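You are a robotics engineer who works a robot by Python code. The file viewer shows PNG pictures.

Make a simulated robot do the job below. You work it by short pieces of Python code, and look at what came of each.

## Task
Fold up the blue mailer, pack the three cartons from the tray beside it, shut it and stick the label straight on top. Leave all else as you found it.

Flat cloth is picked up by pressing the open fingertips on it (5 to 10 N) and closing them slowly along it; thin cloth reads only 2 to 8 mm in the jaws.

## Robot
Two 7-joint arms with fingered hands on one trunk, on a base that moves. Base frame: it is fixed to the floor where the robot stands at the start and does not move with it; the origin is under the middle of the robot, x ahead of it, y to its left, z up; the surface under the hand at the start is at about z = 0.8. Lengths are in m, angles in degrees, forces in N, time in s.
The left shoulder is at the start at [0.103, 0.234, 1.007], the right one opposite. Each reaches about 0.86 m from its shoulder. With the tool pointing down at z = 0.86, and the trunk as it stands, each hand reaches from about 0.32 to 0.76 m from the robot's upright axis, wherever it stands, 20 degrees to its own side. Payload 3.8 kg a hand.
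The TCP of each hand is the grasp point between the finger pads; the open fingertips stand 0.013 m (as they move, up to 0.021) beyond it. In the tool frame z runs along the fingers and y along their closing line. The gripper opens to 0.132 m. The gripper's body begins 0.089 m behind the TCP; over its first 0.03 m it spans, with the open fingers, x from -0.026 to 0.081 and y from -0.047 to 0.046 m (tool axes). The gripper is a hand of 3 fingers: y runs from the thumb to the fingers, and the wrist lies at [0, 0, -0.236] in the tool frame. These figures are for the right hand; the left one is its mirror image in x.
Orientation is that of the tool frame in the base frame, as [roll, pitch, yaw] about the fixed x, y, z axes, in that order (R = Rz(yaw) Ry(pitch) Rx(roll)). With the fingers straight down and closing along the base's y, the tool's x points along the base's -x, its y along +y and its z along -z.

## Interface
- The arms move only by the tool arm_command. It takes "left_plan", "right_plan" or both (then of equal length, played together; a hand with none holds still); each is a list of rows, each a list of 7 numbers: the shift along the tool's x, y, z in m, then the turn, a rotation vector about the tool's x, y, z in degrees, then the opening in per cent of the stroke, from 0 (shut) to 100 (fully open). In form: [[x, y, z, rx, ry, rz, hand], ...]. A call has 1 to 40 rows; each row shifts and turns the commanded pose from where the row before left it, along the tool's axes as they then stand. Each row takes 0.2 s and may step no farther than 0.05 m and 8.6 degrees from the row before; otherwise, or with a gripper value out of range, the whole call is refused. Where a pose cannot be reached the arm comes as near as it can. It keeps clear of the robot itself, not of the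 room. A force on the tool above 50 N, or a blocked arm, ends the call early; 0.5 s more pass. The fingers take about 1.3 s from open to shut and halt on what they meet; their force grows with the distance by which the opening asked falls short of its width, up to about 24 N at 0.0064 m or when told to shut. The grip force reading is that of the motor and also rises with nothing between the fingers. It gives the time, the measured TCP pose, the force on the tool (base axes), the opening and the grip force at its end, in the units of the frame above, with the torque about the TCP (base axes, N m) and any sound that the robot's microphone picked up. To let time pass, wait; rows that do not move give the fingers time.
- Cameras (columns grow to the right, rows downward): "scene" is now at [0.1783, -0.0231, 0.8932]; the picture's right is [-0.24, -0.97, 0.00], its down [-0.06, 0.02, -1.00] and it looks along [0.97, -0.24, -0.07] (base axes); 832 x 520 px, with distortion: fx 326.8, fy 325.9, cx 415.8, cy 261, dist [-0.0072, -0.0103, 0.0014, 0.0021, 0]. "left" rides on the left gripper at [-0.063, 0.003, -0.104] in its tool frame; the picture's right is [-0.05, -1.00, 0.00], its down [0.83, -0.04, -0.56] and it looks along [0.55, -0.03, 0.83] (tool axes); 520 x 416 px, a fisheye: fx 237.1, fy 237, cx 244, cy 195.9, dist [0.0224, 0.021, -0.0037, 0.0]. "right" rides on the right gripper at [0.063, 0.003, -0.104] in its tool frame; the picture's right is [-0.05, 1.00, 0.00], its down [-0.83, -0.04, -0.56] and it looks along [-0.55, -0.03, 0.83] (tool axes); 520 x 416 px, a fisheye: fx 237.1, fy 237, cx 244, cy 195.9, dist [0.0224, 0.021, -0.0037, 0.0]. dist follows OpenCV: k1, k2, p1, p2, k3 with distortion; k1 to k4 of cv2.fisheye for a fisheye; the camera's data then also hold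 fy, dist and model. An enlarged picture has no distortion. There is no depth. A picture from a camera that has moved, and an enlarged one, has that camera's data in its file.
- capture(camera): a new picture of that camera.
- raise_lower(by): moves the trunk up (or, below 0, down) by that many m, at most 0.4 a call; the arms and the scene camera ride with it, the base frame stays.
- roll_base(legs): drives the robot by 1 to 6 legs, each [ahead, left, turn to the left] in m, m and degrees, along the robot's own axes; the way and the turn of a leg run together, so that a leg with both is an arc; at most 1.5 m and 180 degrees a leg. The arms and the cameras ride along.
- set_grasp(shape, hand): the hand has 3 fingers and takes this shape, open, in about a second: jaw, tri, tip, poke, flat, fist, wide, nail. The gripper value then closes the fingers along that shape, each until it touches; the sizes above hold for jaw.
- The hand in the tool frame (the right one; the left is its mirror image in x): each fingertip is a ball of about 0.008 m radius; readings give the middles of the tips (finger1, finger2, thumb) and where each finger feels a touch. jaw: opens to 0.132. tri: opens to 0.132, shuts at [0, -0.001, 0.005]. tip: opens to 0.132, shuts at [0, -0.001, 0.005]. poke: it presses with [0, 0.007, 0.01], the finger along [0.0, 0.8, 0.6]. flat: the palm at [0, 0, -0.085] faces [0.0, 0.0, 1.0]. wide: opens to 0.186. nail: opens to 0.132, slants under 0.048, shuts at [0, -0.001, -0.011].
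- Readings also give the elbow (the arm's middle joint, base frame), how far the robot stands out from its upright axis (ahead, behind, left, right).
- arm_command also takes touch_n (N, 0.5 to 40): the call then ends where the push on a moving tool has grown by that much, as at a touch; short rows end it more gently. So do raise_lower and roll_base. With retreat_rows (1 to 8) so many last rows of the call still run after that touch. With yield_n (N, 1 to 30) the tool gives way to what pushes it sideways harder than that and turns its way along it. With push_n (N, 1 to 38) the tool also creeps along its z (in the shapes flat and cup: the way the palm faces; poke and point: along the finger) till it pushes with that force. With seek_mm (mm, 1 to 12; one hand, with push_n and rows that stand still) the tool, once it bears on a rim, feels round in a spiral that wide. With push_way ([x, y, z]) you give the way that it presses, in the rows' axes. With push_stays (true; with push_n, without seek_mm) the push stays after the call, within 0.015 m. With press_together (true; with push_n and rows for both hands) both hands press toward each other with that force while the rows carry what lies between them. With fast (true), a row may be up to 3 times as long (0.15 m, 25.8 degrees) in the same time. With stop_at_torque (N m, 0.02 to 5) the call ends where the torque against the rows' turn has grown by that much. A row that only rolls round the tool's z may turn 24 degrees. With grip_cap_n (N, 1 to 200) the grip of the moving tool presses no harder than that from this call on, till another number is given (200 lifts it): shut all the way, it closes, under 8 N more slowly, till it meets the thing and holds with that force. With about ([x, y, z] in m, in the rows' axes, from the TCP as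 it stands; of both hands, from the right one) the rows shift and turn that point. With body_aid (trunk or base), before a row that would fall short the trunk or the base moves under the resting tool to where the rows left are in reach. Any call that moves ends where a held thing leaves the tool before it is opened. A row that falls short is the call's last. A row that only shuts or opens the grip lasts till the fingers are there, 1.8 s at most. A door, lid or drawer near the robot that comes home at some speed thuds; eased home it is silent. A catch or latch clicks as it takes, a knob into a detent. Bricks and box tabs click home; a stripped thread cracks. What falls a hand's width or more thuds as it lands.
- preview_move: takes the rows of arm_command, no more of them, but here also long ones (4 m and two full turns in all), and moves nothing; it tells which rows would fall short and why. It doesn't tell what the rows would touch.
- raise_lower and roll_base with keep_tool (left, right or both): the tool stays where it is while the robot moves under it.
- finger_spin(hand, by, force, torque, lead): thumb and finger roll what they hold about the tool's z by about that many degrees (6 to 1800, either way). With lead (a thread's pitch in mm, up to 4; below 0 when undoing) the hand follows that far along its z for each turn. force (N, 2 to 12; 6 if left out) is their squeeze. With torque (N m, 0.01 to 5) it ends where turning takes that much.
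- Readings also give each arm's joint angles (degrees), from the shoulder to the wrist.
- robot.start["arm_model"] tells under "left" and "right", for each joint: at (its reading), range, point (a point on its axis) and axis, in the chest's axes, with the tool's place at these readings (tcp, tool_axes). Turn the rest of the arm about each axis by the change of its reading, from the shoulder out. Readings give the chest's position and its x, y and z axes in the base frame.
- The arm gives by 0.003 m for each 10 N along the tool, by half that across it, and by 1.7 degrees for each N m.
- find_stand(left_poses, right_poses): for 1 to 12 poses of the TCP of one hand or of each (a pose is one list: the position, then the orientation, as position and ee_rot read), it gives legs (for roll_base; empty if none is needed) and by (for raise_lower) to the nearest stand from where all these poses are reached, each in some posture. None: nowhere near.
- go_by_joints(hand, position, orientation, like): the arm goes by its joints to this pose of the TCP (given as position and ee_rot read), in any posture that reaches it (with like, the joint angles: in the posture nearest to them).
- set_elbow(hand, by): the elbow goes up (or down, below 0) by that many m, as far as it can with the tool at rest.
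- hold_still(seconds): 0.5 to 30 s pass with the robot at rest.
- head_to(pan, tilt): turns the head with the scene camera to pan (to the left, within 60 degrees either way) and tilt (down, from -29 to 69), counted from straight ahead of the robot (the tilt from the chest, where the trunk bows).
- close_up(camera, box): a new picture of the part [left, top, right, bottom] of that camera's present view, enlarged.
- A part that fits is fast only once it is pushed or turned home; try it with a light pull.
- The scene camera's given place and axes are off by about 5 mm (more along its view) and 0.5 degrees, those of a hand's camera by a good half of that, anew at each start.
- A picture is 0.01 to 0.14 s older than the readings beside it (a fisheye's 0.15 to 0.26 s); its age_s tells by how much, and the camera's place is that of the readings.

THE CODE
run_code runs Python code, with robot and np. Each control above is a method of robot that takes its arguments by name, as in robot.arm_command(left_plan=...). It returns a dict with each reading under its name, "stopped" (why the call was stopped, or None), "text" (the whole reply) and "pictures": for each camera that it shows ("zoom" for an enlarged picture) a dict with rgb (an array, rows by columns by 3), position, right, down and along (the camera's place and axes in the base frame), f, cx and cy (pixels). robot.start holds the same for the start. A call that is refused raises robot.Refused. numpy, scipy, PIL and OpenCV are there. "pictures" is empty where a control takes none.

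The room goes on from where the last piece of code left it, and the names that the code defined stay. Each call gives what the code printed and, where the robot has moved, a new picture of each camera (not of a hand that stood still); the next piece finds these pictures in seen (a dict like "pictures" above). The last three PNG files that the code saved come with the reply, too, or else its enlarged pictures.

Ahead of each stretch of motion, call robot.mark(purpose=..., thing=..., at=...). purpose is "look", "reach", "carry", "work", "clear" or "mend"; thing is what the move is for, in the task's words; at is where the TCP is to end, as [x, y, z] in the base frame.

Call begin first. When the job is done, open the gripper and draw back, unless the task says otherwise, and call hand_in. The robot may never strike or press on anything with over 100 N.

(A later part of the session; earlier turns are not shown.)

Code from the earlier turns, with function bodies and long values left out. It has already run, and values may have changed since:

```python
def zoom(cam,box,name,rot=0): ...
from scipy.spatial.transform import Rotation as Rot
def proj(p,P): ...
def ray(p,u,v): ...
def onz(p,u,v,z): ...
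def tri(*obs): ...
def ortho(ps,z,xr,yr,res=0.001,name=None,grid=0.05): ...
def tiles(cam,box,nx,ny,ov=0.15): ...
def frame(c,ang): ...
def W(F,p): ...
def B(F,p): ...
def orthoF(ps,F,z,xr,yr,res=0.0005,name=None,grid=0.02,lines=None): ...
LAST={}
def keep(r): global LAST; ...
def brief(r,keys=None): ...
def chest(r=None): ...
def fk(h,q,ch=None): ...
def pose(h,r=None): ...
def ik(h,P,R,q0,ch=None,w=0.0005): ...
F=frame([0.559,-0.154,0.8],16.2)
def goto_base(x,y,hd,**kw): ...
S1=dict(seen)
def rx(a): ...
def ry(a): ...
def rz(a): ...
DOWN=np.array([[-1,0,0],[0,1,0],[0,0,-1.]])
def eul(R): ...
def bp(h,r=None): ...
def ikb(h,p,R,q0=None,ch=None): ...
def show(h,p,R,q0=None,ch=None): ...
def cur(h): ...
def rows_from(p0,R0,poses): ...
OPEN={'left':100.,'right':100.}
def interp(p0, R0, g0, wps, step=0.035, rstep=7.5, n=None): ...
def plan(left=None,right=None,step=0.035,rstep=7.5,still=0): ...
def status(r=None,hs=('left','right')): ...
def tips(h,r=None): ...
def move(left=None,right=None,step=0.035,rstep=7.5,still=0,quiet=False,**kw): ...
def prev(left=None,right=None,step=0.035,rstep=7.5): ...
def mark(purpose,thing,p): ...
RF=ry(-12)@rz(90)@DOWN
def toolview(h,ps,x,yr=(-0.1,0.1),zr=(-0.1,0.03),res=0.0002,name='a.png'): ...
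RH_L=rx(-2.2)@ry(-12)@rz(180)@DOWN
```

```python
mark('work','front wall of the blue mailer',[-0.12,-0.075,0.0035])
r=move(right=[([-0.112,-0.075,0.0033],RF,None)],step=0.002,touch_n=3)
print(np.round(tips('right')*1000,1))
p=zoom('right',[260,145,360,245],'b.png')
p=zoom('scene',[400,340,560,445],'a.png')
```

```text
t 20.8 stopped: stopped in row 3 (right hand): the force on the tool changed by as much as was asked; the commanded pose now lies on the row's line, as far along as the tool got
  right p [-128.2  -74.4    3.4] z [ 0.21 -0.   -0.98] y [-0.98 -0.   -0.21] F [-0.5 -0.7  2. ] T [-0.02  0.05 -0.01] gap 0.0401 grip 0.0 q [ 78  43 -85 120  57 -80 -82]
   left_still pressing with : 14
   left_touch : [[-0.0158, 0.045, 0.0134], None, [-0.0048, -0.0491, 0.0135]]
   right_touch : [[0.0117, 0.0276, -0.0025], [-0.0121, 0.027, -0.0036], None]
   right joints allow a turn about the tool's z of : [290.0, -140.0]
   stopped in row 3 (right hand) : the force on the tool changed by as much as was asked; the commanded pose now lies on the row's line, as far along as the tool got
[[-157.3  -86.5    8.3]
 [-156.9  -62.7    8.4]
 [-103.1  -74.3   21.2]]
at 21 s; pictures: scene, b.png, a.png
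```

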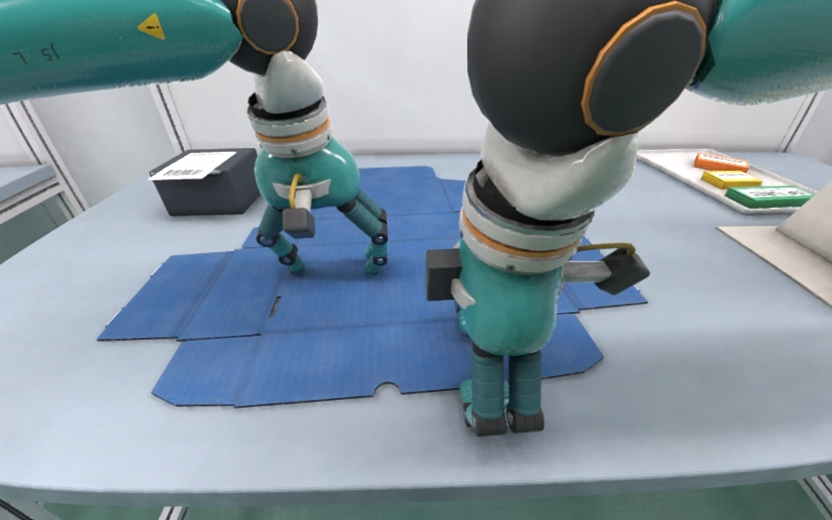

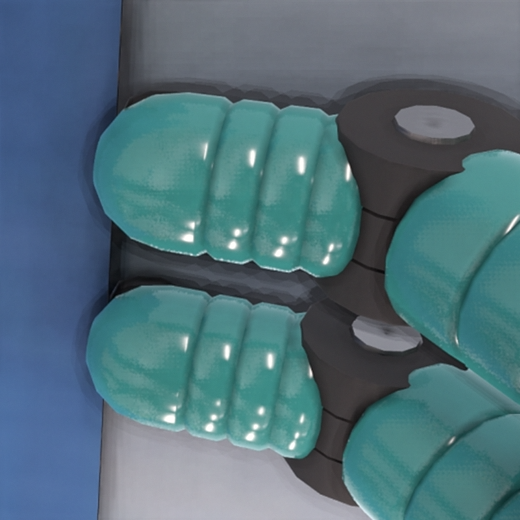

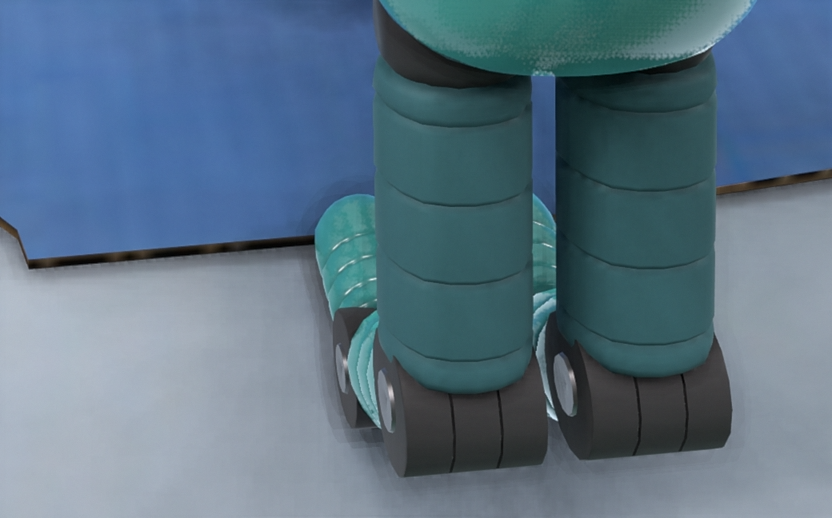

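```python
def way(h,d):
    v=cur(h)[1].T@np.array(d,float); return [float(x) for x in v/np.linalg.norm(v)]
p0=cur('right')[0]
r=move(right=[(p0+[0.001,0,0.0004],None,None)],still=3,push_n=4,push_way=way('right',[1,0,0]))
print(np.round(tips('right')*1000,1))
p=zoom('right',[260,145,360,245],'b.png')
p=zoom('scene',[400,340,560,445],'a.png')
```

```text
t 22.0 stopped: None
  right p [-124.   -74.1    3. ] z [ 0.2  -0.   -0.98] y [-0.98 -0.   -0.2 ] F [-3.3 -1.8  4.5] T [-0.01  0.13  0.01] gap 0.0408 grip 0.0 q [ 78  43 -85 119  57 -80 -83]
   left_mean force : [-2.26, 1.48, 14.19]
   left_still pressing with : 14
   left_touch : [[-0.0172, 0.0442, 0.014], None, [-0.0053, -0.0485, 0.0138]]
   right_mean force : [-2.56, -2.44, 3.23]
   right_touch : [[0.0106, 0.0253, -0.0038], [-0.0117, 0.026, -0.0041], None]
   right joints allow a turn about the tool's z of : [290.0, -140.0]
[[-154.8  -85.5    8.6]
 [-155.3  -62.1    8.1]
 [ -98.7  -74.    20.6]]
at 22 s; pictures: scene, b.png, a.png
```

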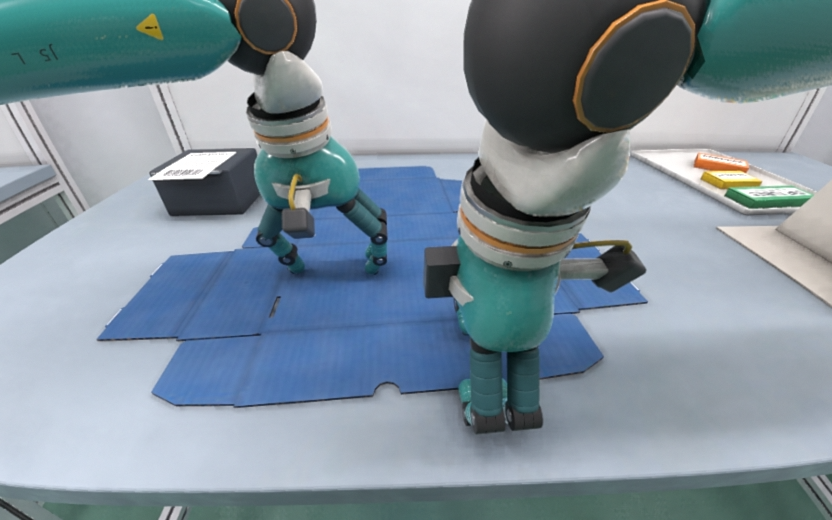

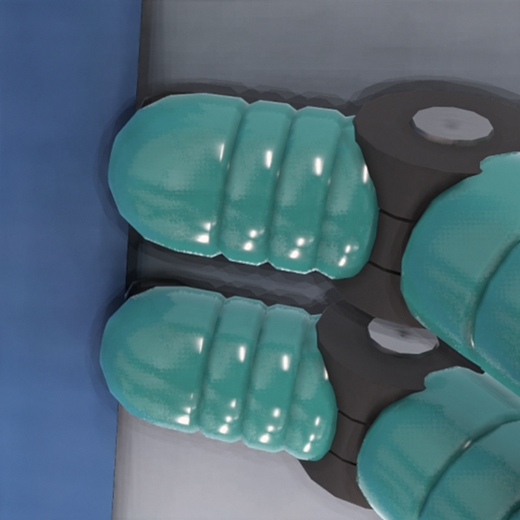

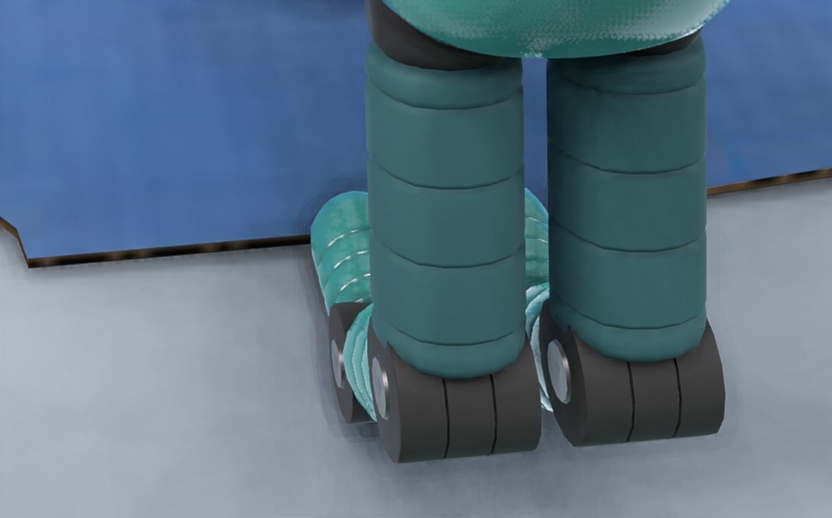

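```python
p0=cur('right')[0]; print(p0)
def Efw(th,r=0.073): t=np.radians(th); return np.array([-0.076-r*np.cos(t),0,0.002+r*np.sin(t)])
wp=[(p0+Efw(th,0.0722)-Efw(0),None,None) for th in (3,7,12,18,25,32,39,45)]
mark('work','front wall of the blue mailer',wp[-1][0])
r=move(right=wp,still=3)
print(np.round(tips('right')*1000,1))
p=zoom('right',[200,120,400,280],'b.png')
```

```text
[-0.12401016 -0.07414635  0.003     ]
t 25.1 stopped: None
  right p [-100.6  -74.8   53. ] z [ 0.21  0.01 -0.98] y [-0.98  0.   -0.21] F [ 0.5 -0.1  0. ] T [ 0.03 -0.01 -0.02] gap 0.0385 grip 0.1 q [ 83  45 -81 119  65 -82 -86]
   left_mean force : [-0.92, 1.2, 14.27]
   left_still pressing with : 14
   left_touch : [[-0.0157, 0.045, 0.0139], None, [-0.0046, -0.0488, 0.0127]]
   right_mean force : [-0.09, 0.1, -0.03]
   right joints allow a turn about the tool's z of : [280.0, -90.0]
[[-130.   -86.7   57.9]
 [-129.   -62.8   58.3]
 [ -75.4  -74.9   70.8]]
at 25 s; pictures: scene, right, b.png
```

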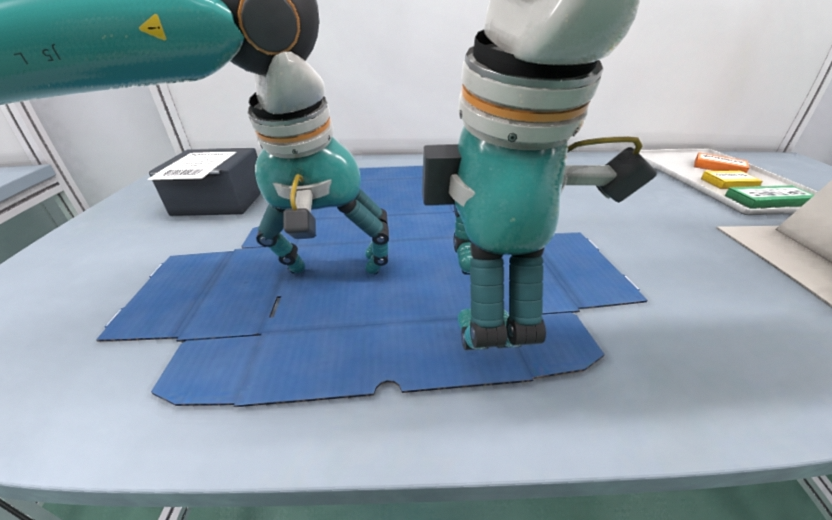

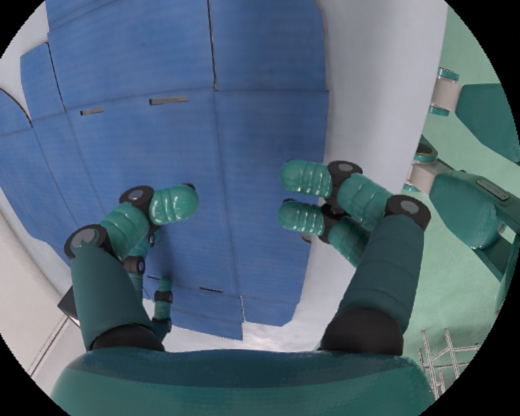

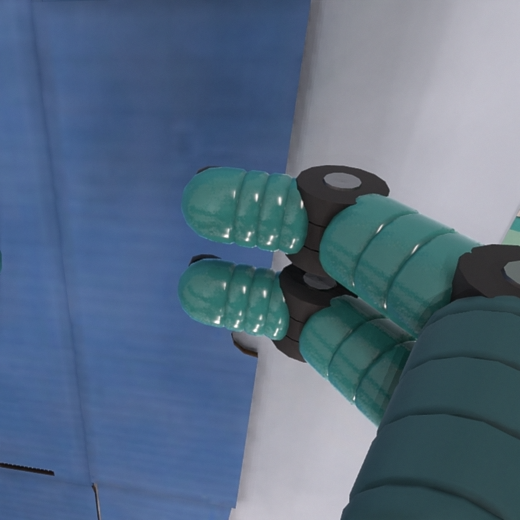

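```python
sc=robot.capture(camera='scene')['pictures']['scene']
T2=tiles('scene',[80,200,670,420],4,2)
orthoF([sc]+T2,F,0.003,(-0.17,0.16),(-0.30,0.30),0.0005,'s.png')
p=zoom('scene',[340,350,460,425],'a.png')
p=zoom('scene',[500,300,660,400],'b.png')
```

```text
at 25 s; pictures: s.png, a.png, b.png
```

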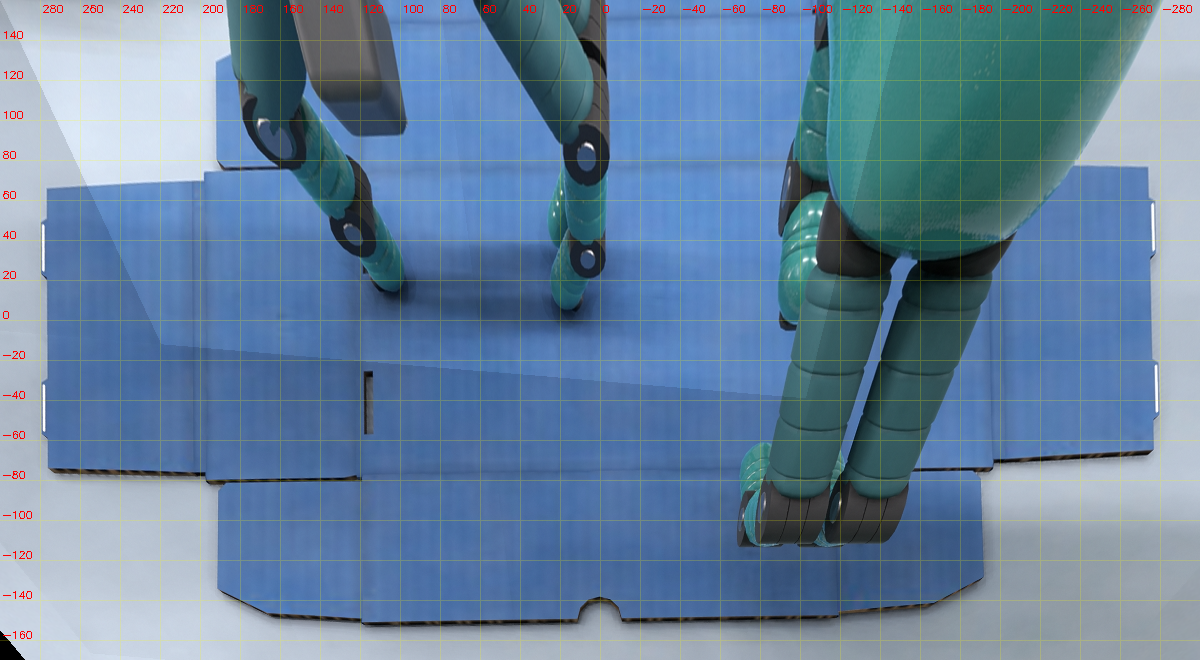

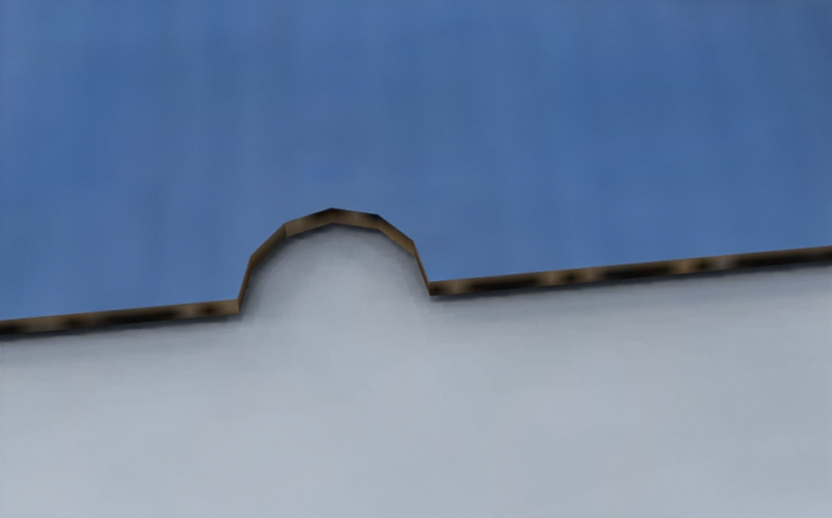

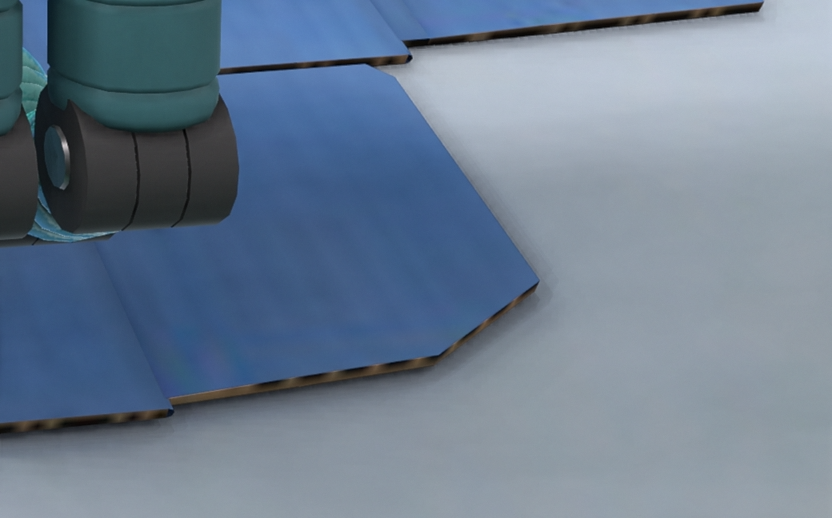

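```python
mark('mend','front wall of the blue mailer',[-0.124,-0.045,0.0035])
r=move(left=[(None,None,None)],still=2,push_n=24,push_stays=True,push_way=way('left',[0,0,-1]))
r=move(right=[([-0.131,-0.047,0.018],RF,None),([-0.1305,-0.045,0.004],RF,None)],step=0.02,still=1)
print(np.round(tips('right')*1000,1))
```

```text
t 25.8 stopped: None
  left p [15.7 58.7 19.8] z [ 0.22 -0.03 -0.97] y [ 0.   -1.    0.04] F [-1.6  2.  25.5] T [0.37 0.19 0.02] gap 0.0697 grip 0.1 q [  70   34  -63   90 -123   84  157]
   left_mean force : [-1.7, 1.7, 20.98]
   left_still pressing with : 24
   left_touch : [[-0.0164, 0.0443, 0.0143], None, [-0.0052, -0.051, 0.0135]]
   right_mean force : [0.04, -0.14, 0.16]
   left joints allow a turn about the tool's z of : [340.0, -40.0]
t 27.1 stopped: None
  right p [-132.3  -43.9    2.9] z [ 0.21 -0.   -0.98] y [-0.98 -0.   -0.21] F [-1.1  0.4  1.1] T [-0.01 -0.03  0.03] gap 0.0385 grip 0.1 q [ 79  37 -85 117  57 -82 -80]
   left_still pressing with : 24
   left_touch : [[-0.0169, 0.0442, 0.0141], None, [-0.0043, -0.0504, 0.0123]]
   right joints allow a turn about the tool's z of : [290.0, -140.0]
[[-161.7  -55.9    7.9]
 [-160.8  -32.     8. ]
 [-107.2  -43.7   20.7]]
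at 27 s; pictures: scene, right
```

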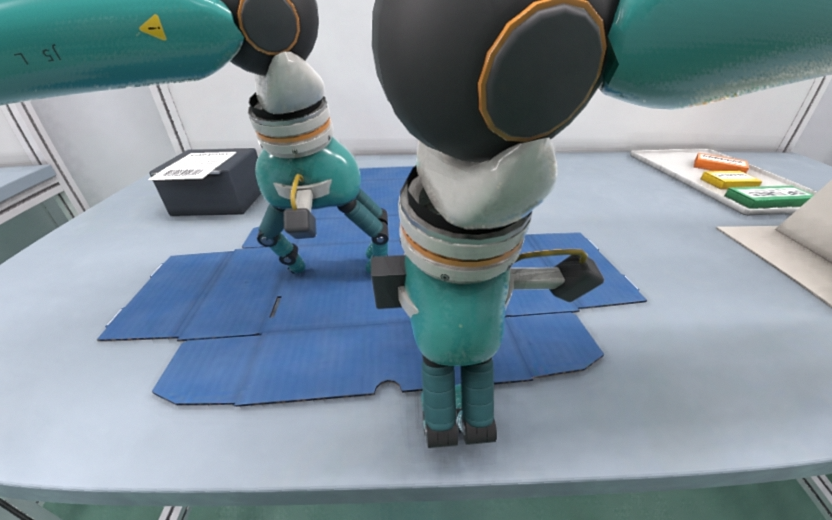

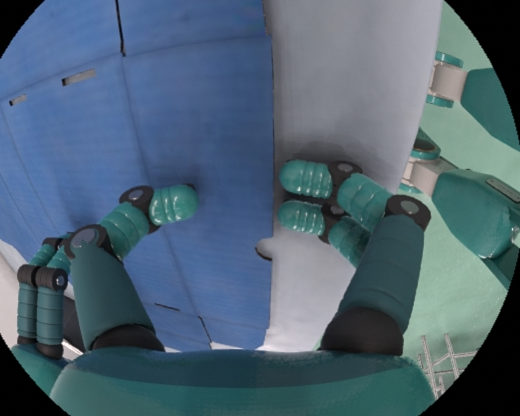

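```python
p0=cur('right')[0]
r=move(right=[(p0+[0.003,0,0.0003],None,None),(p0+[0.006,0,0.0003],None,None)],still=4,push_n=5,push_way=way('right',[1,0,0]))
print(np.round(tips('right')*1000,1),r['right_fingertips'])
p=zoom('right',[250,145,350,245],'b.png')
p=zoom('scene',[360,360,500,450],'a.png')
```

```text
t 28.8 stopped: None
  right p [-123.7  -45.2    2.9] z [ 0.2  -0.   -0.98] y [-0.98 -0.   -0.2 ] F [-6.6 -1.   0.6] T [0.03 0.05 0.04] gap 0.0412 grip 0.2 q [ 79  37 -85 116  58 -81 -81]
   left_mean force : [-1.8, 2.33, 23.62]
   left_still pressing with : 24
   left_touch : [[-0.0163, 0.0454, 0.0148], None, [-0.0047, -0.0492, 0.0127]]
   right_mean force : [-4.69, -2.87, 0.8]
   right_touch : [[0.0092, 0.0239, -0.0028], [-0.0139, 0.0249, -0.003], None]
   right joints allow a turn about the tool's z of : [290.0, -140.0]
[[-154.6  -57.     6.9]
 [-153.8  -33.     6.9]
 [ -98.5  -45.    20.6]] [[0.0117, 0.0295, -0.0102], [-0.0123, 0.0286, -0.0101], [0.0, -0.0283, -0.0122]]
at 29 s; pictures: scene, right, b.png, a.png
```

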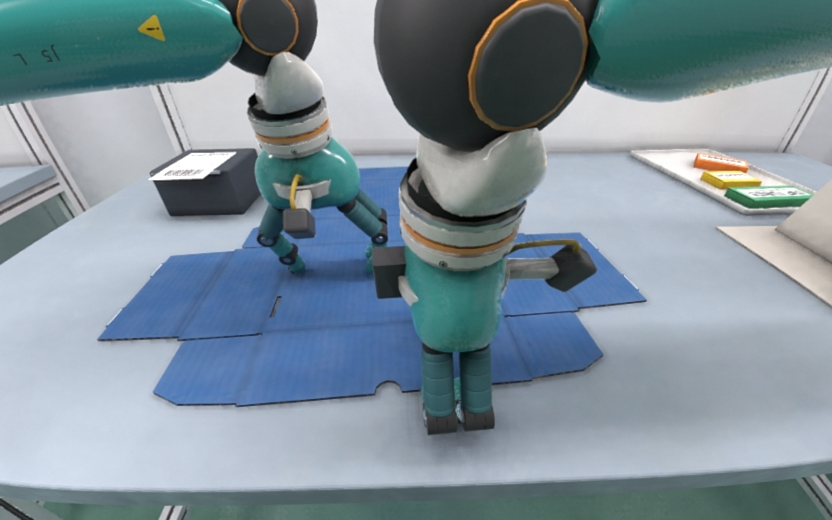

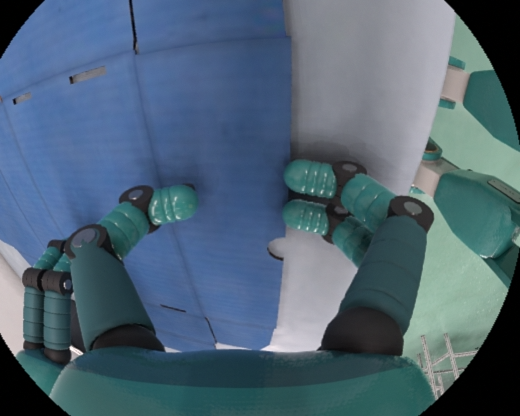

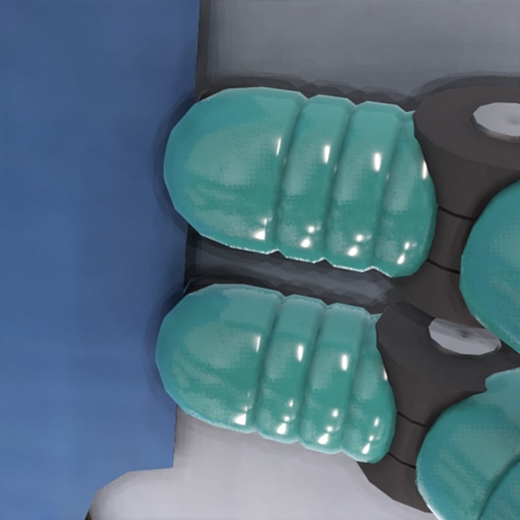

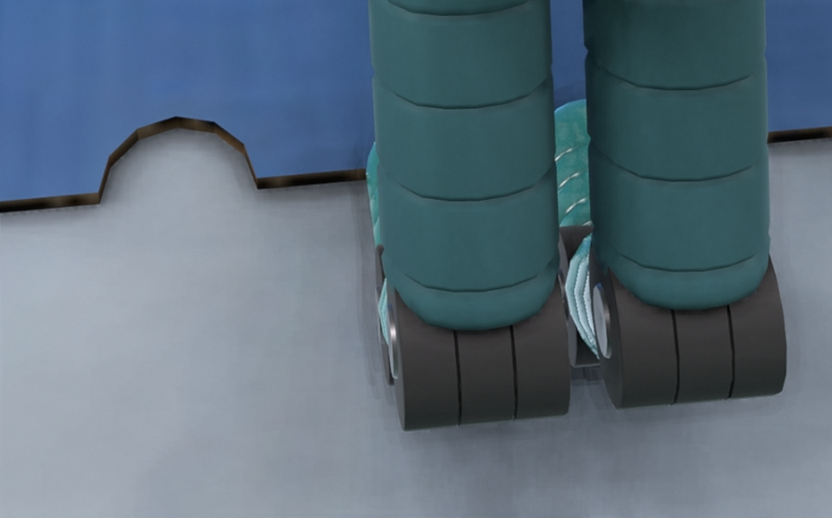

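```python
p0=cur('right')[0]; P0fw=p0.copy()
wp=[(p0+Efw(th)-Efw(0),None,None) for th in (1,2.5,4.5,7,10,13,16)]
mark('work','front wall of the blue mailer',wp[-1][0])
r=move(right=wp,still=2,push_n=6,push_way=way('right',[1,0,0]))
print(np.round(tips('right')*1000,1),r['right_fingertips'])
p=zoom('right',[240,130,360,250],'b.png')
```

```text
t 31.1 stopped: None
  right p [-113.4  -45.2   23.7] z [ 0.21 -0.   -0.98] y [-0.98 -0.   -0.21] F [0.5 0.1 0.4] T [-0.01  0.   -0.04] gap 0.038 grip 0.0 q [ 81  38 -83 116  61 -82 -82]
   left_mean force : [-1.8, 1.7, 23.76]
   left_still pressing with : 24
   left_touch : [[-0.0162, 0.0439, 0.014], None, [-0.0054, -0.0495, 0.0129]]
   right_mean force : [0.27, -0.01, 0.28]
   right joints allow a turn about the tool's z of : [280.0, -100.0]
[[-142.3  -58.4   28.9]
 [-141.9  -33.4   29. ]
 [ -88.3  -45.1   41.5]] [[0.0133, 0.0272, -0.011], [-0.0117, 0.0268, -0.0112], [0.0, -0.0283, -0.0122]]
at 31 s; pictures: scene, right, b.png
```

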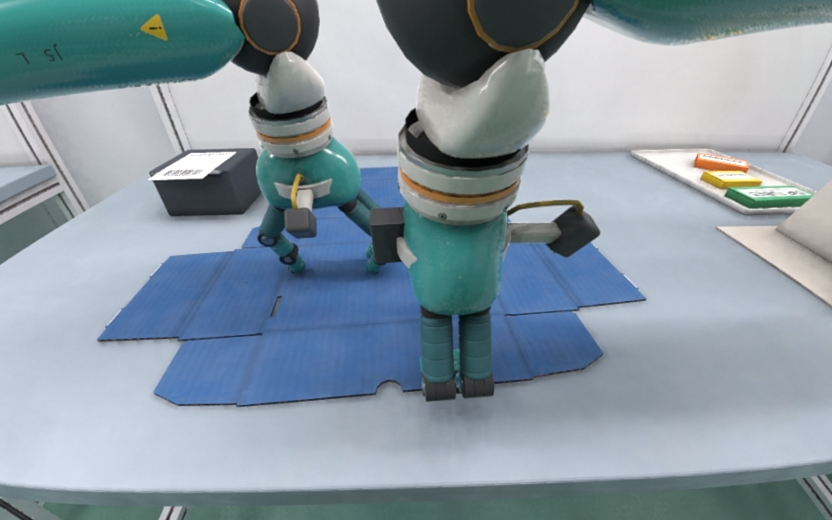

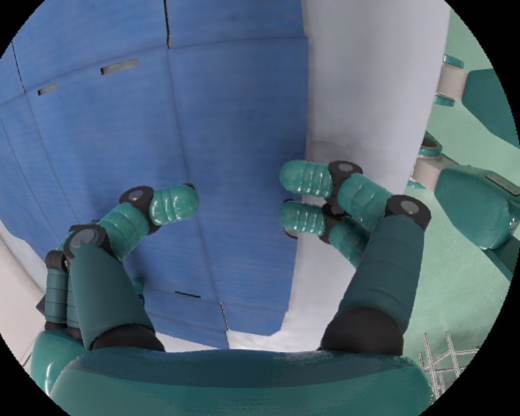

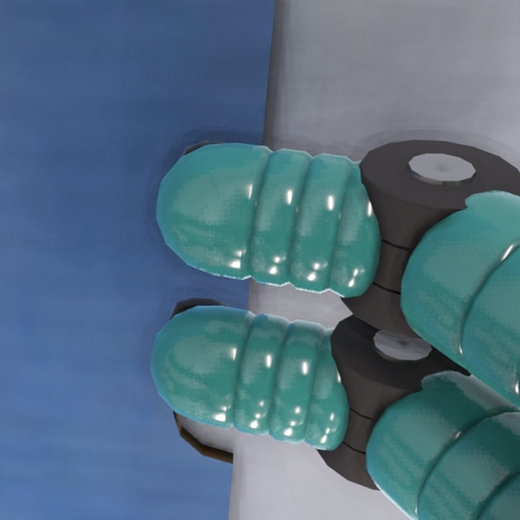

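```python
sc=robot.capture(camera='scene')['pictures']['scene']
T2=tiles('scene',[80,200,670,420],4,2)
orthoF([sc]+T2,F,0.003,(-0.17,0.16),(-0.30,0.30),0.0005,'s.png')
p=zoom('scene',[140,320,280,420],'a.png')
p=zoom('right',[150,0,350,130],'b.png')
```

```text
at 31 s; pictures: s.png, a.png, b.png
```

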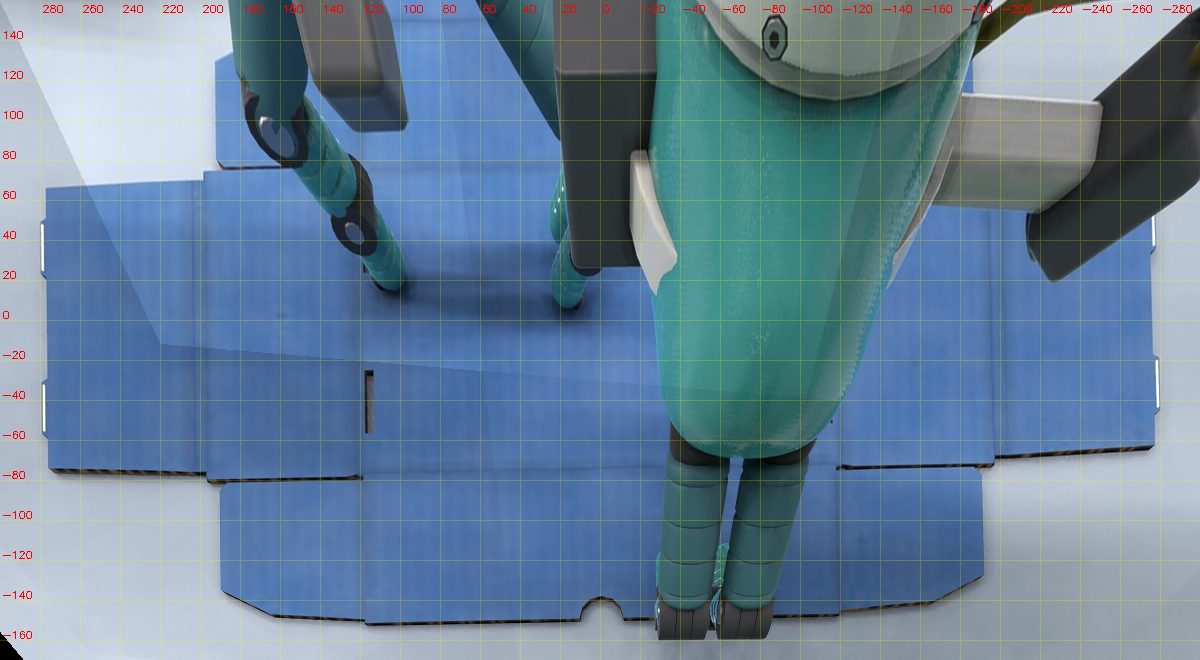

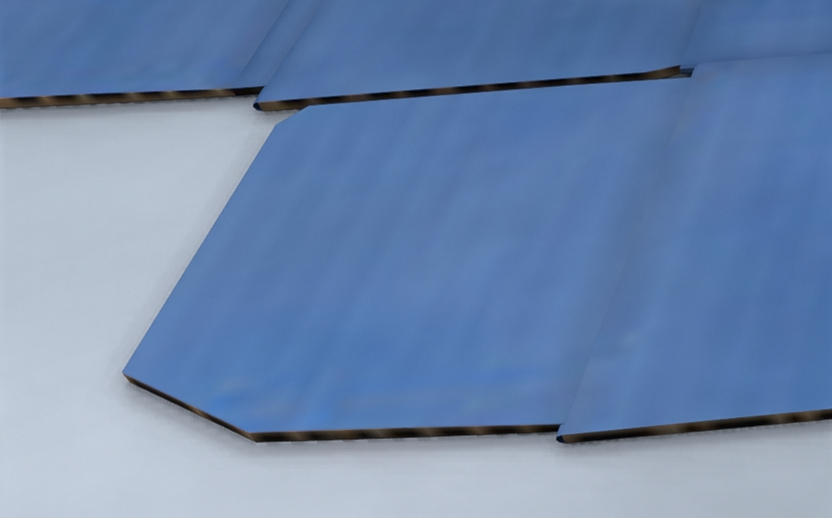

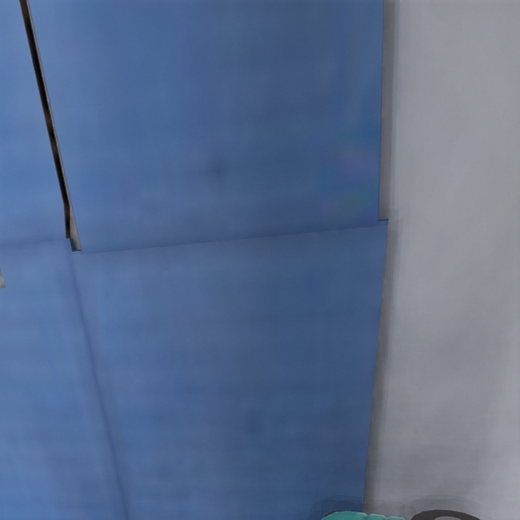

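```python
orthoF([S1['scene']],F,0.0,(-0.27,-0.13),(-0.30,0.30),0.0005,'s.png')
orthoF([S1['right']],F,0.0,(-0.27,-0.13),(-0.45,0.30),0.0006,'r.png')
orthoF([S1['left']],F,0.0,(-0.27,-0.13),(-0.45,0.30),0.0006,'l.png')
```

```text
at 31 s; pictures: s.png, r.png, l.png
```

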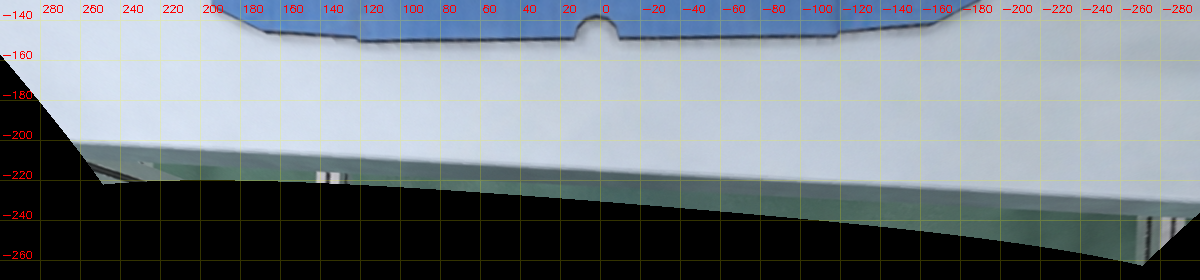

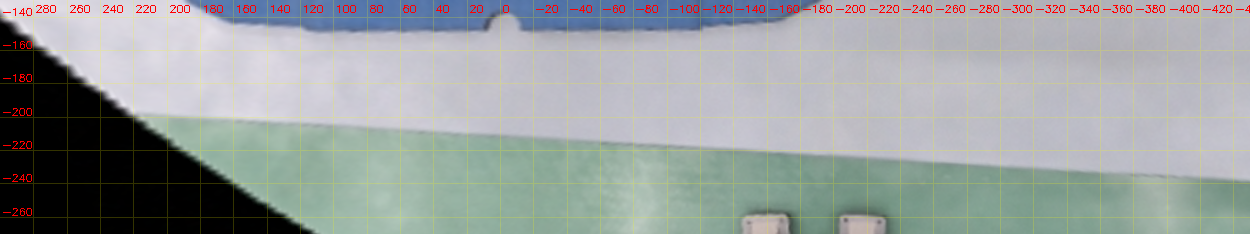

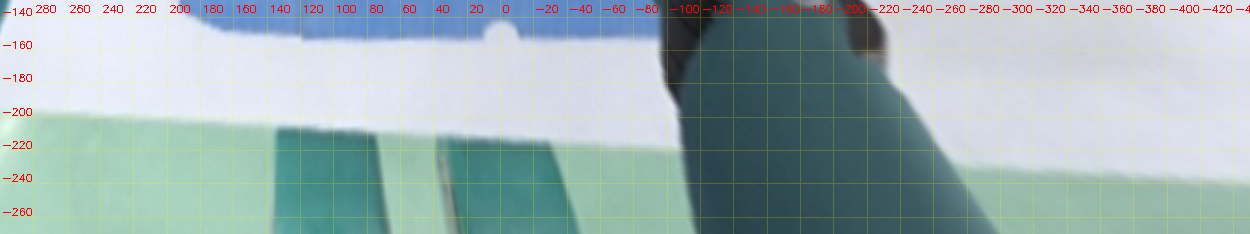

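```python
F0=dict(F); T=frame(W(F0,[-0.213,0,0]),12.95)
p0,R0_=cur('left')
mark('carry','blue mailer',p0+[-0.035,0,0])
r=move(left=[(p0,None,None),(p0+[-0.035,0,0],rz(-1.1)@R0_,None)],step=0.008,push_n=8,push_stays=True,push_way=way('left',[0,0,-1]))
sc=robot.capture(camera='scene')['pictures']['scene']
orthoF([sc],F,0.003,(-0.23,0.16),(-0.30,0.30),0.0006,'s.png')
```

```text
t 32.8 stopped: None
  left p [-18.4  58.8  19.5] z [ 0.22 -0.04 -0.97] y [-0.03 -1.    0.03] F [ 3.8 -0.9  9.1] T [ 0.42 -0.06 -0.12] gap 0.0682 grip 0.0 q [  68   36  -63   99 -124   86  161]
   left_still pressing with : 8
   left_touch : [None, None, [-0.0051, -0.0476, 0.0135]]
   left joints allow a turn about the tool's z of : [350.0, -40.0]
at 33 s; pictures: scene, left, s.png
```

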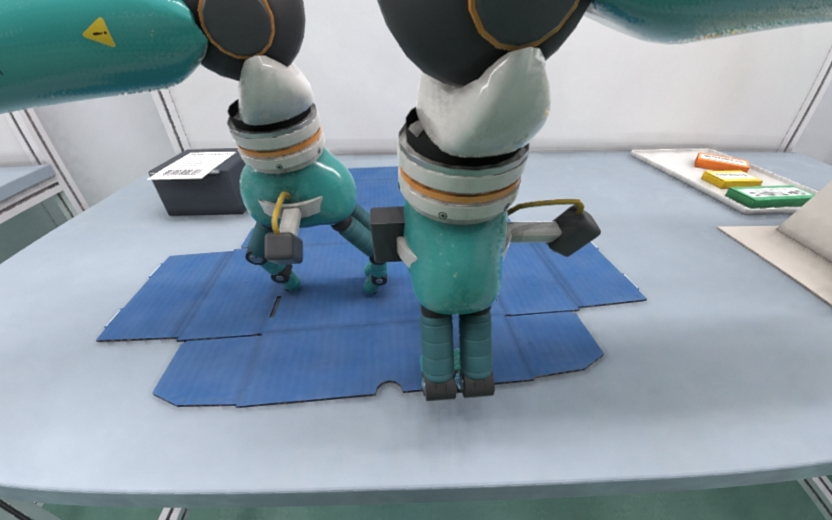

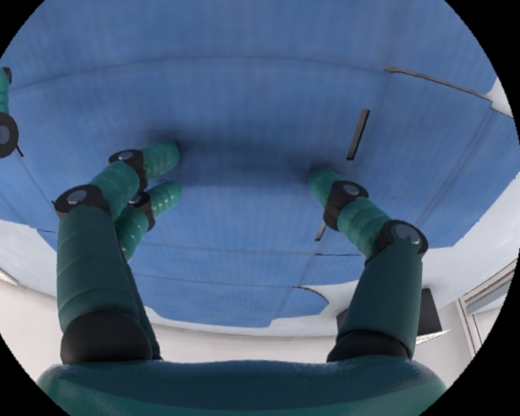

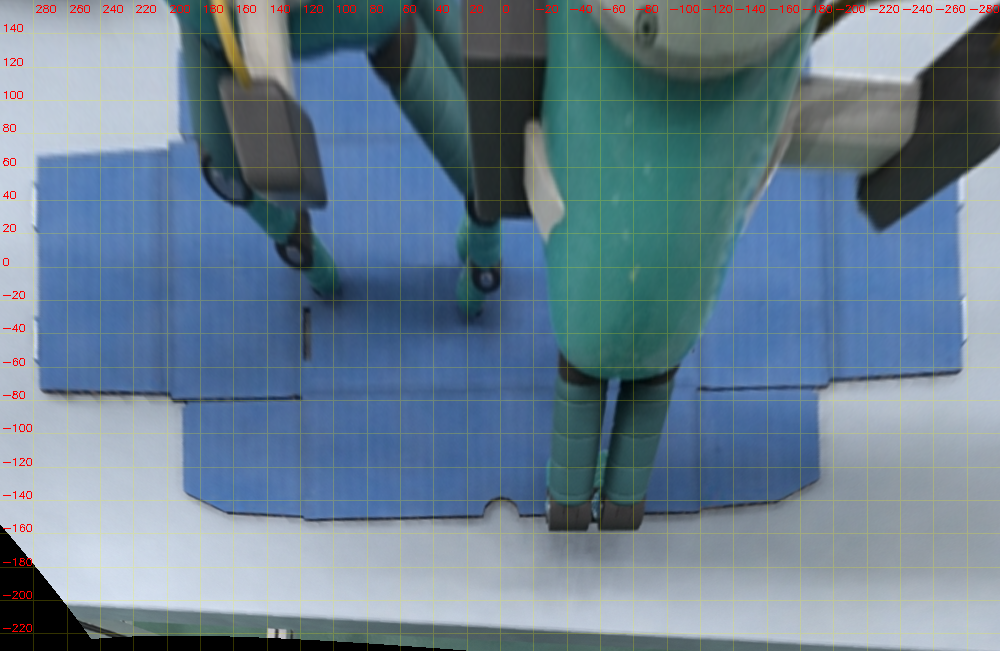

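```python
def chest_at(D,dy=0.0,dz=0.0):
    c,Rc=chest(); bx,by,bh=LAST['robot x, y, heading']
    Rb=rz(bh); cl=Rb.T@(c-np.array([bx,by,0])); Rl=Rb.T@Rc
    b=W(F,[-D,dy,0]); b[2]=0
    return b+F['R']@cl+[0,0,dz],F['R']@Rl
THUMB=np.array([0,-0.0755,0.004])
for D in (0.465,0.42):
    ch=chest_at(D); print('D',D)
    q=LAST['right_joint angles']
    for t,yaw in ((70,0),(70,-15),(60,-15),(45,0)):
        for tip in ([0.16,-0.19,0.02],[0.16,-0.10,0.02]):
            R=rz(yaw)@rx(t)@DOWN
            q=show('right',np.array(tip)-R@THUMB,R,q,ch)
    for th in (45,90,115):
        a=np.radians(th); tip=np.array([0.076+0.088*np.cos(a)+0.009*np.sin(a),-0.10,0.088*np.sin(a)-0.009*np.cos(a)])
        R=ry(-th*0.5)@rz(-10)@rx(70)@DOWN
        q=show('right',tip-R@THUMB,R,q,ch)
```

```text
D 0.465
right [ 0.16  -0.168  0.092] [  75.   33.  -72.   11.  161.  -89. -111.] err 0.0080 2.7 elbow [-0.13 -0.31  0.28]
right [ 0.16  -0.078  0.092] [  78.   25.  -75.   11.  163.  -83. -109.] err 0.0014 0.5 elbow [-0.12 -0.27  0.27]
right [ 0.166 -0.169  0.092] [  75.   29.  -48.    3.  142.  -87. -109.] err 0.0117 3.9 elbow [-0.13 -0.3   0.27]
right [ 0.166 -0.079  0.092] [  77.   21.  -18.    3.  111.  -81. -106.] err 0.0186 6.2 elbow [-0.12 -0.26  0.28]
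right [ 0.169 -0.157  0.087] [  78.   27.   -6.    3.   89.  -85. -103.] err 0.0160 5.4 elbow [-0.12 -0.29  0.3 ]
right [ 0.169 -0.067  0.087] [ 81.  19.   4.   3.  77. -79. -99.] err 0.0214 7.1 elbow [-0.11 -0.25  0.31]
right [ 0.16  -0.139  0.076] [  84.   23.   -0.    3.   64.  -88. -103.] err 0.0059 2.0 elbow [-0.11 -0.27  0.33]
right [ 0.16  -0.049  0.076] [ 86.  15.   3.   3.  59. -83. -97.] err 0.0077 2.6 elbow [-0.11 -0.22  0.33]
right [ 0.12  -0.078  0.124] [  75.   21.   17.    3.   83.  -91. -131.] err 0.0410 13.9 elbow [-0.12 -0.28  0.28]
right [ 0.037 -0.078  0.142] [  69.   20.   16.    3.   95. -102. -161.] err 0.0780 25.8 elbow [-0.14 -0.28  0.25]
right [-0.012 -0.078  0.126] [  19.   -5.   21.  107.   78.  -87. -124.] err 0.0000 0.0 elbow [-0.38 -0.21  0.05]
D 0.42
right [ 0.16  -0.168  0.092] [ 59.  39. -28.  41. 122. -86. -96.] err 0.0000 0.0 elbow [-0.13 -0.38  0.23]
right [ 0.16  -0.078  0.092] [ 58.  33. -30.  51. 119. -75. -88.] err 0.0000 0.0 elbow [-0.13 -0.35  0.21]
right [ 0.166 -0.169  0.092] [ 46.  44. -24.  65. 120. -65. -81.] err 0.0000 0.0 elbow [-0.19 -0.42  0.2 ]
right [ 0.166 -0.079  0.092] [ 48.  38. -29.  71. 114. -55. -73.] err 0.0000 0.0 elbow [-0.17 -0.39  0.18]
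right [ 0.169 -0.157  0.087] [ 50.  47. -31.  69. 112. -62. -71.] err 0.0000 0.0 elbow [-0.17 -0.42  0.22]
right [ 0.169 -0.067  0.087] [ 53.  41. -36.  74. 105. -54. -61.] err 0.0000 0.0 elbow [-0.16 -0.39  0.21]
right [ 0.16  -0.139  0.076] [ 63.  44. -41.  61. 105. -76. -74.] err 0.0000 0.0 elbow [-0.13 -0.39  0.26]
right [ 0.16  -0.049  0.076] [ 66.  36. -44.  63. 101. -70. -66.] err 0.0000 0.0 elbow [-0.11 -0.35  0.25]
right [ 0.12  -0.078  0.124] [ 37.  39. -21.  88. 108. -53. -88.] err 0.0000 0.0 elbow [-0.22 -0.41  0.15]
right [ 0.037 -0.078  0.142] [  19.   38.  -14.  110.  104.  -45. -105.] err 0.0000 0.0 elbow [-0.31 -0.42  0.12]
right [-0.012 -0.078  0.126] [   8.   33.  -11.  115.  106.  -45. -125.] err 0.0000 0.0 elbow [-0.38 -0.41  0.09]
at 33 s; pictures: none, as the robot has not moved
```

```python
RL0=rz(180+1)@DOWN
p0,R0_=cur('left')
wl=[(p0+[-0.005,-0.005,0.012],None,60),([-0.05,0.02,0.034],ry(-3)@RL0,100),([-0.058,0.005,0.021],RL0,100)]
RBW=rz(-10)@rx(45)@DOWN
wr=[([-0.10,-0.12,0.07],ry(-8)@rz(60)@rx(12)@DOWN,55),([-0.02,-0.21,0.13],RBW,100)]
prev(wl,wr)
```

```text
16 rows; every row is in reach
left fingertips at the last pose, as now bent (base frame): [[0.502, -0.209, 0.811], [0.524, -0.202, 0.811], [0.488, -0.125, 0.812]]
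right fingertips at the last pose, as now bent (base frame): [[0.584, -0.352, 0.956], [0.608, -0.349, 0.956], [0.6, -0.39, 0.917]]
at 33 s; pictures: scene
```

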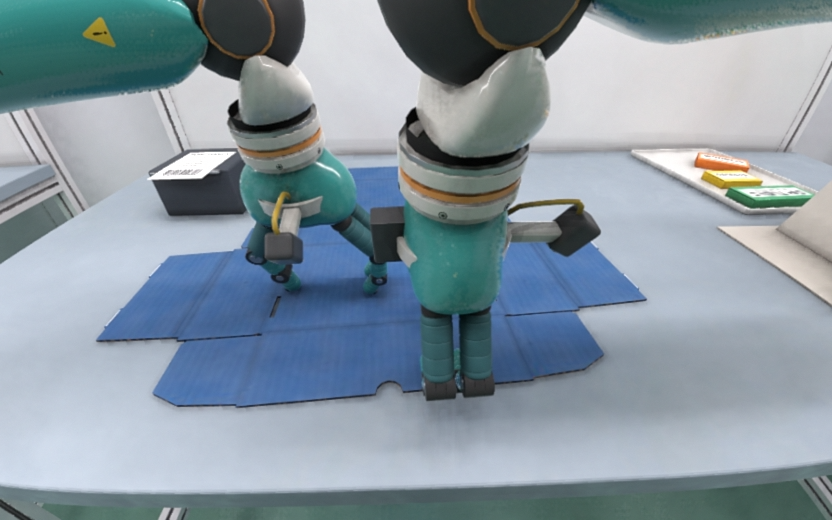

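```python
import re,ast
def cmd_offset(h):
    r=robot.preview_move(**{h+'_plan':[[0,0,0,0,0,0,OPEN[h]]]})
    m=re.search(h+r' fingertips at the last pose.*?: (\[\[.*\]\])',r['text'])
    tp=B(F,np.array(ast.literal_eval(m.group(1))))
    return (tp-tips(h)).mean(0),tp-tips(h),r
for h in ('left','right'):
    o,d,r=cmd_offset(h); print(h,np.round(o*1000,1),np.round(d*1000,1)); 
print([k for k in r], r['text'])
```

```text
left [-2.1  0.9 -5.8] [[-1.7  1.2 -5.6]
 [-2.7  0.8 -6.3]
 [-1.8  0.5 -5.5]]
right [-0.6  0.8 -0.4] [[-0.6  1.4 -0.5]
 [-1.2  0.5 -0.6]
 [-0.   0.3 -0.1]]
['stopped', 'text', 'every row is in reach', 'right fingertips at the last pose, as now bent (base frame)', 'pictures'] every row is in reach
right fingertips at the last pose, as now bent (base frame): [[0.438, -0.248, 0.829], [0.431, -0.225, 0.829], [0.487, -0.221, 0.842]]
at 33 s; pictures: scene
```

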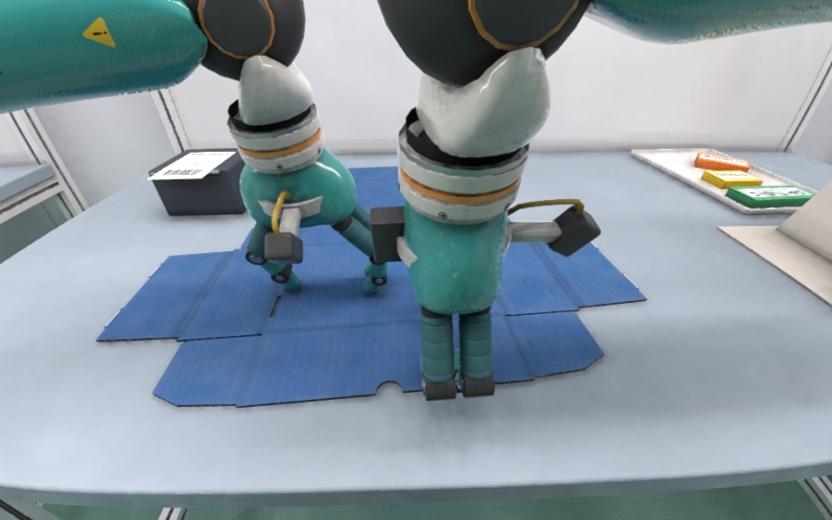

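```python
def _ptips(h,d):
    r=robot.preview_move(**{h+'_plan':[[d[0],d[1],d[2],0,0,0,OPEN[h]]]})
    return B(F,np.array(r[h+' fingertips at the last pose, as now bent (base frame)']))
_AIM={}
def aim(h):
    key=(h,LAST['time'],tuple(F['c']),F['ang'])
    if key in _AIM: return _AIM[key]
    L=0.4
    t=[(_ptips(h,s*L*np.eye(3)[i]).mean(0)) for i in (1,2) for s in (1,-1)]
    y=(t[0]-t[1])/(2*L); z=(t[2]-t[3])/(2*L)
    R=Rot.from_matrix(np.stack([np.cross(y,z),y,z],1)).as_matrix()
    p=np.mean(t,0)-R@np.array(LAST[h+'_fingertips']).mean(0)
    _AIM[key]=(p,R); return p,R
for h in ('left','right'):
    p,R=aim(h); pm,Rm=bp(h); print(h,np.round((p-pm)*1000,1),np.round(np.degrees(Rot.from_matrix(R@Rm.T).as_rotvec()),2))
cur=aim
p0,R0_=cur('left')
wl=[(p0+[-0.003,-0.003,0.017],None,58),([-0.05,0.02,0.034],ry(-3)@RL0,100),([-0.058,0.005,0.022],RL0,100)]
mark('reach','blue mailer',[-0.058,0.005,0.017])
r=move(wl,wr)
print(np.round(tips('left')*1000,1))
```

```text
left [-2.1  1.2 -6. ] [-0.58  0.52  0.15]
right [-0.6  0.6 -0.1] [ 0.09  0.06 -0.06]
t 37.1 stopped: None
  left p [-57.4   5.5  23.4] z [ 0.  0. -1.] y [ 0.02 -1.   -0.  ] F [0.7 0.3 0.6] T [ 0.03  0.02 -0.02] gap 0.1321 grip 0.2 q [  72   25  -62   90 -115   94  164]
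  right p [ -21.1 -209.   130.2] z [ 0.12  0.7  -0.7 ] y [0.12 0.69 0.71] F [0.2 0.6 0.5] T [ 0.03 -0.04 -0.01] gap 0.1318 grip 0.1 q [ 55  76 -51 100 121 -54 -60]
   left joints allow a turn about the tool's z of : [340.0, -20.0]
   right joints allow a turn about the tool's z of : [260.0, -120.0]
[[-68.4 -69.1  17.9]
 [-43.2 -68.2  17.9]
 [-59.3  81.1  19.3]]
at 37 s; pictures: scene, right, left
```

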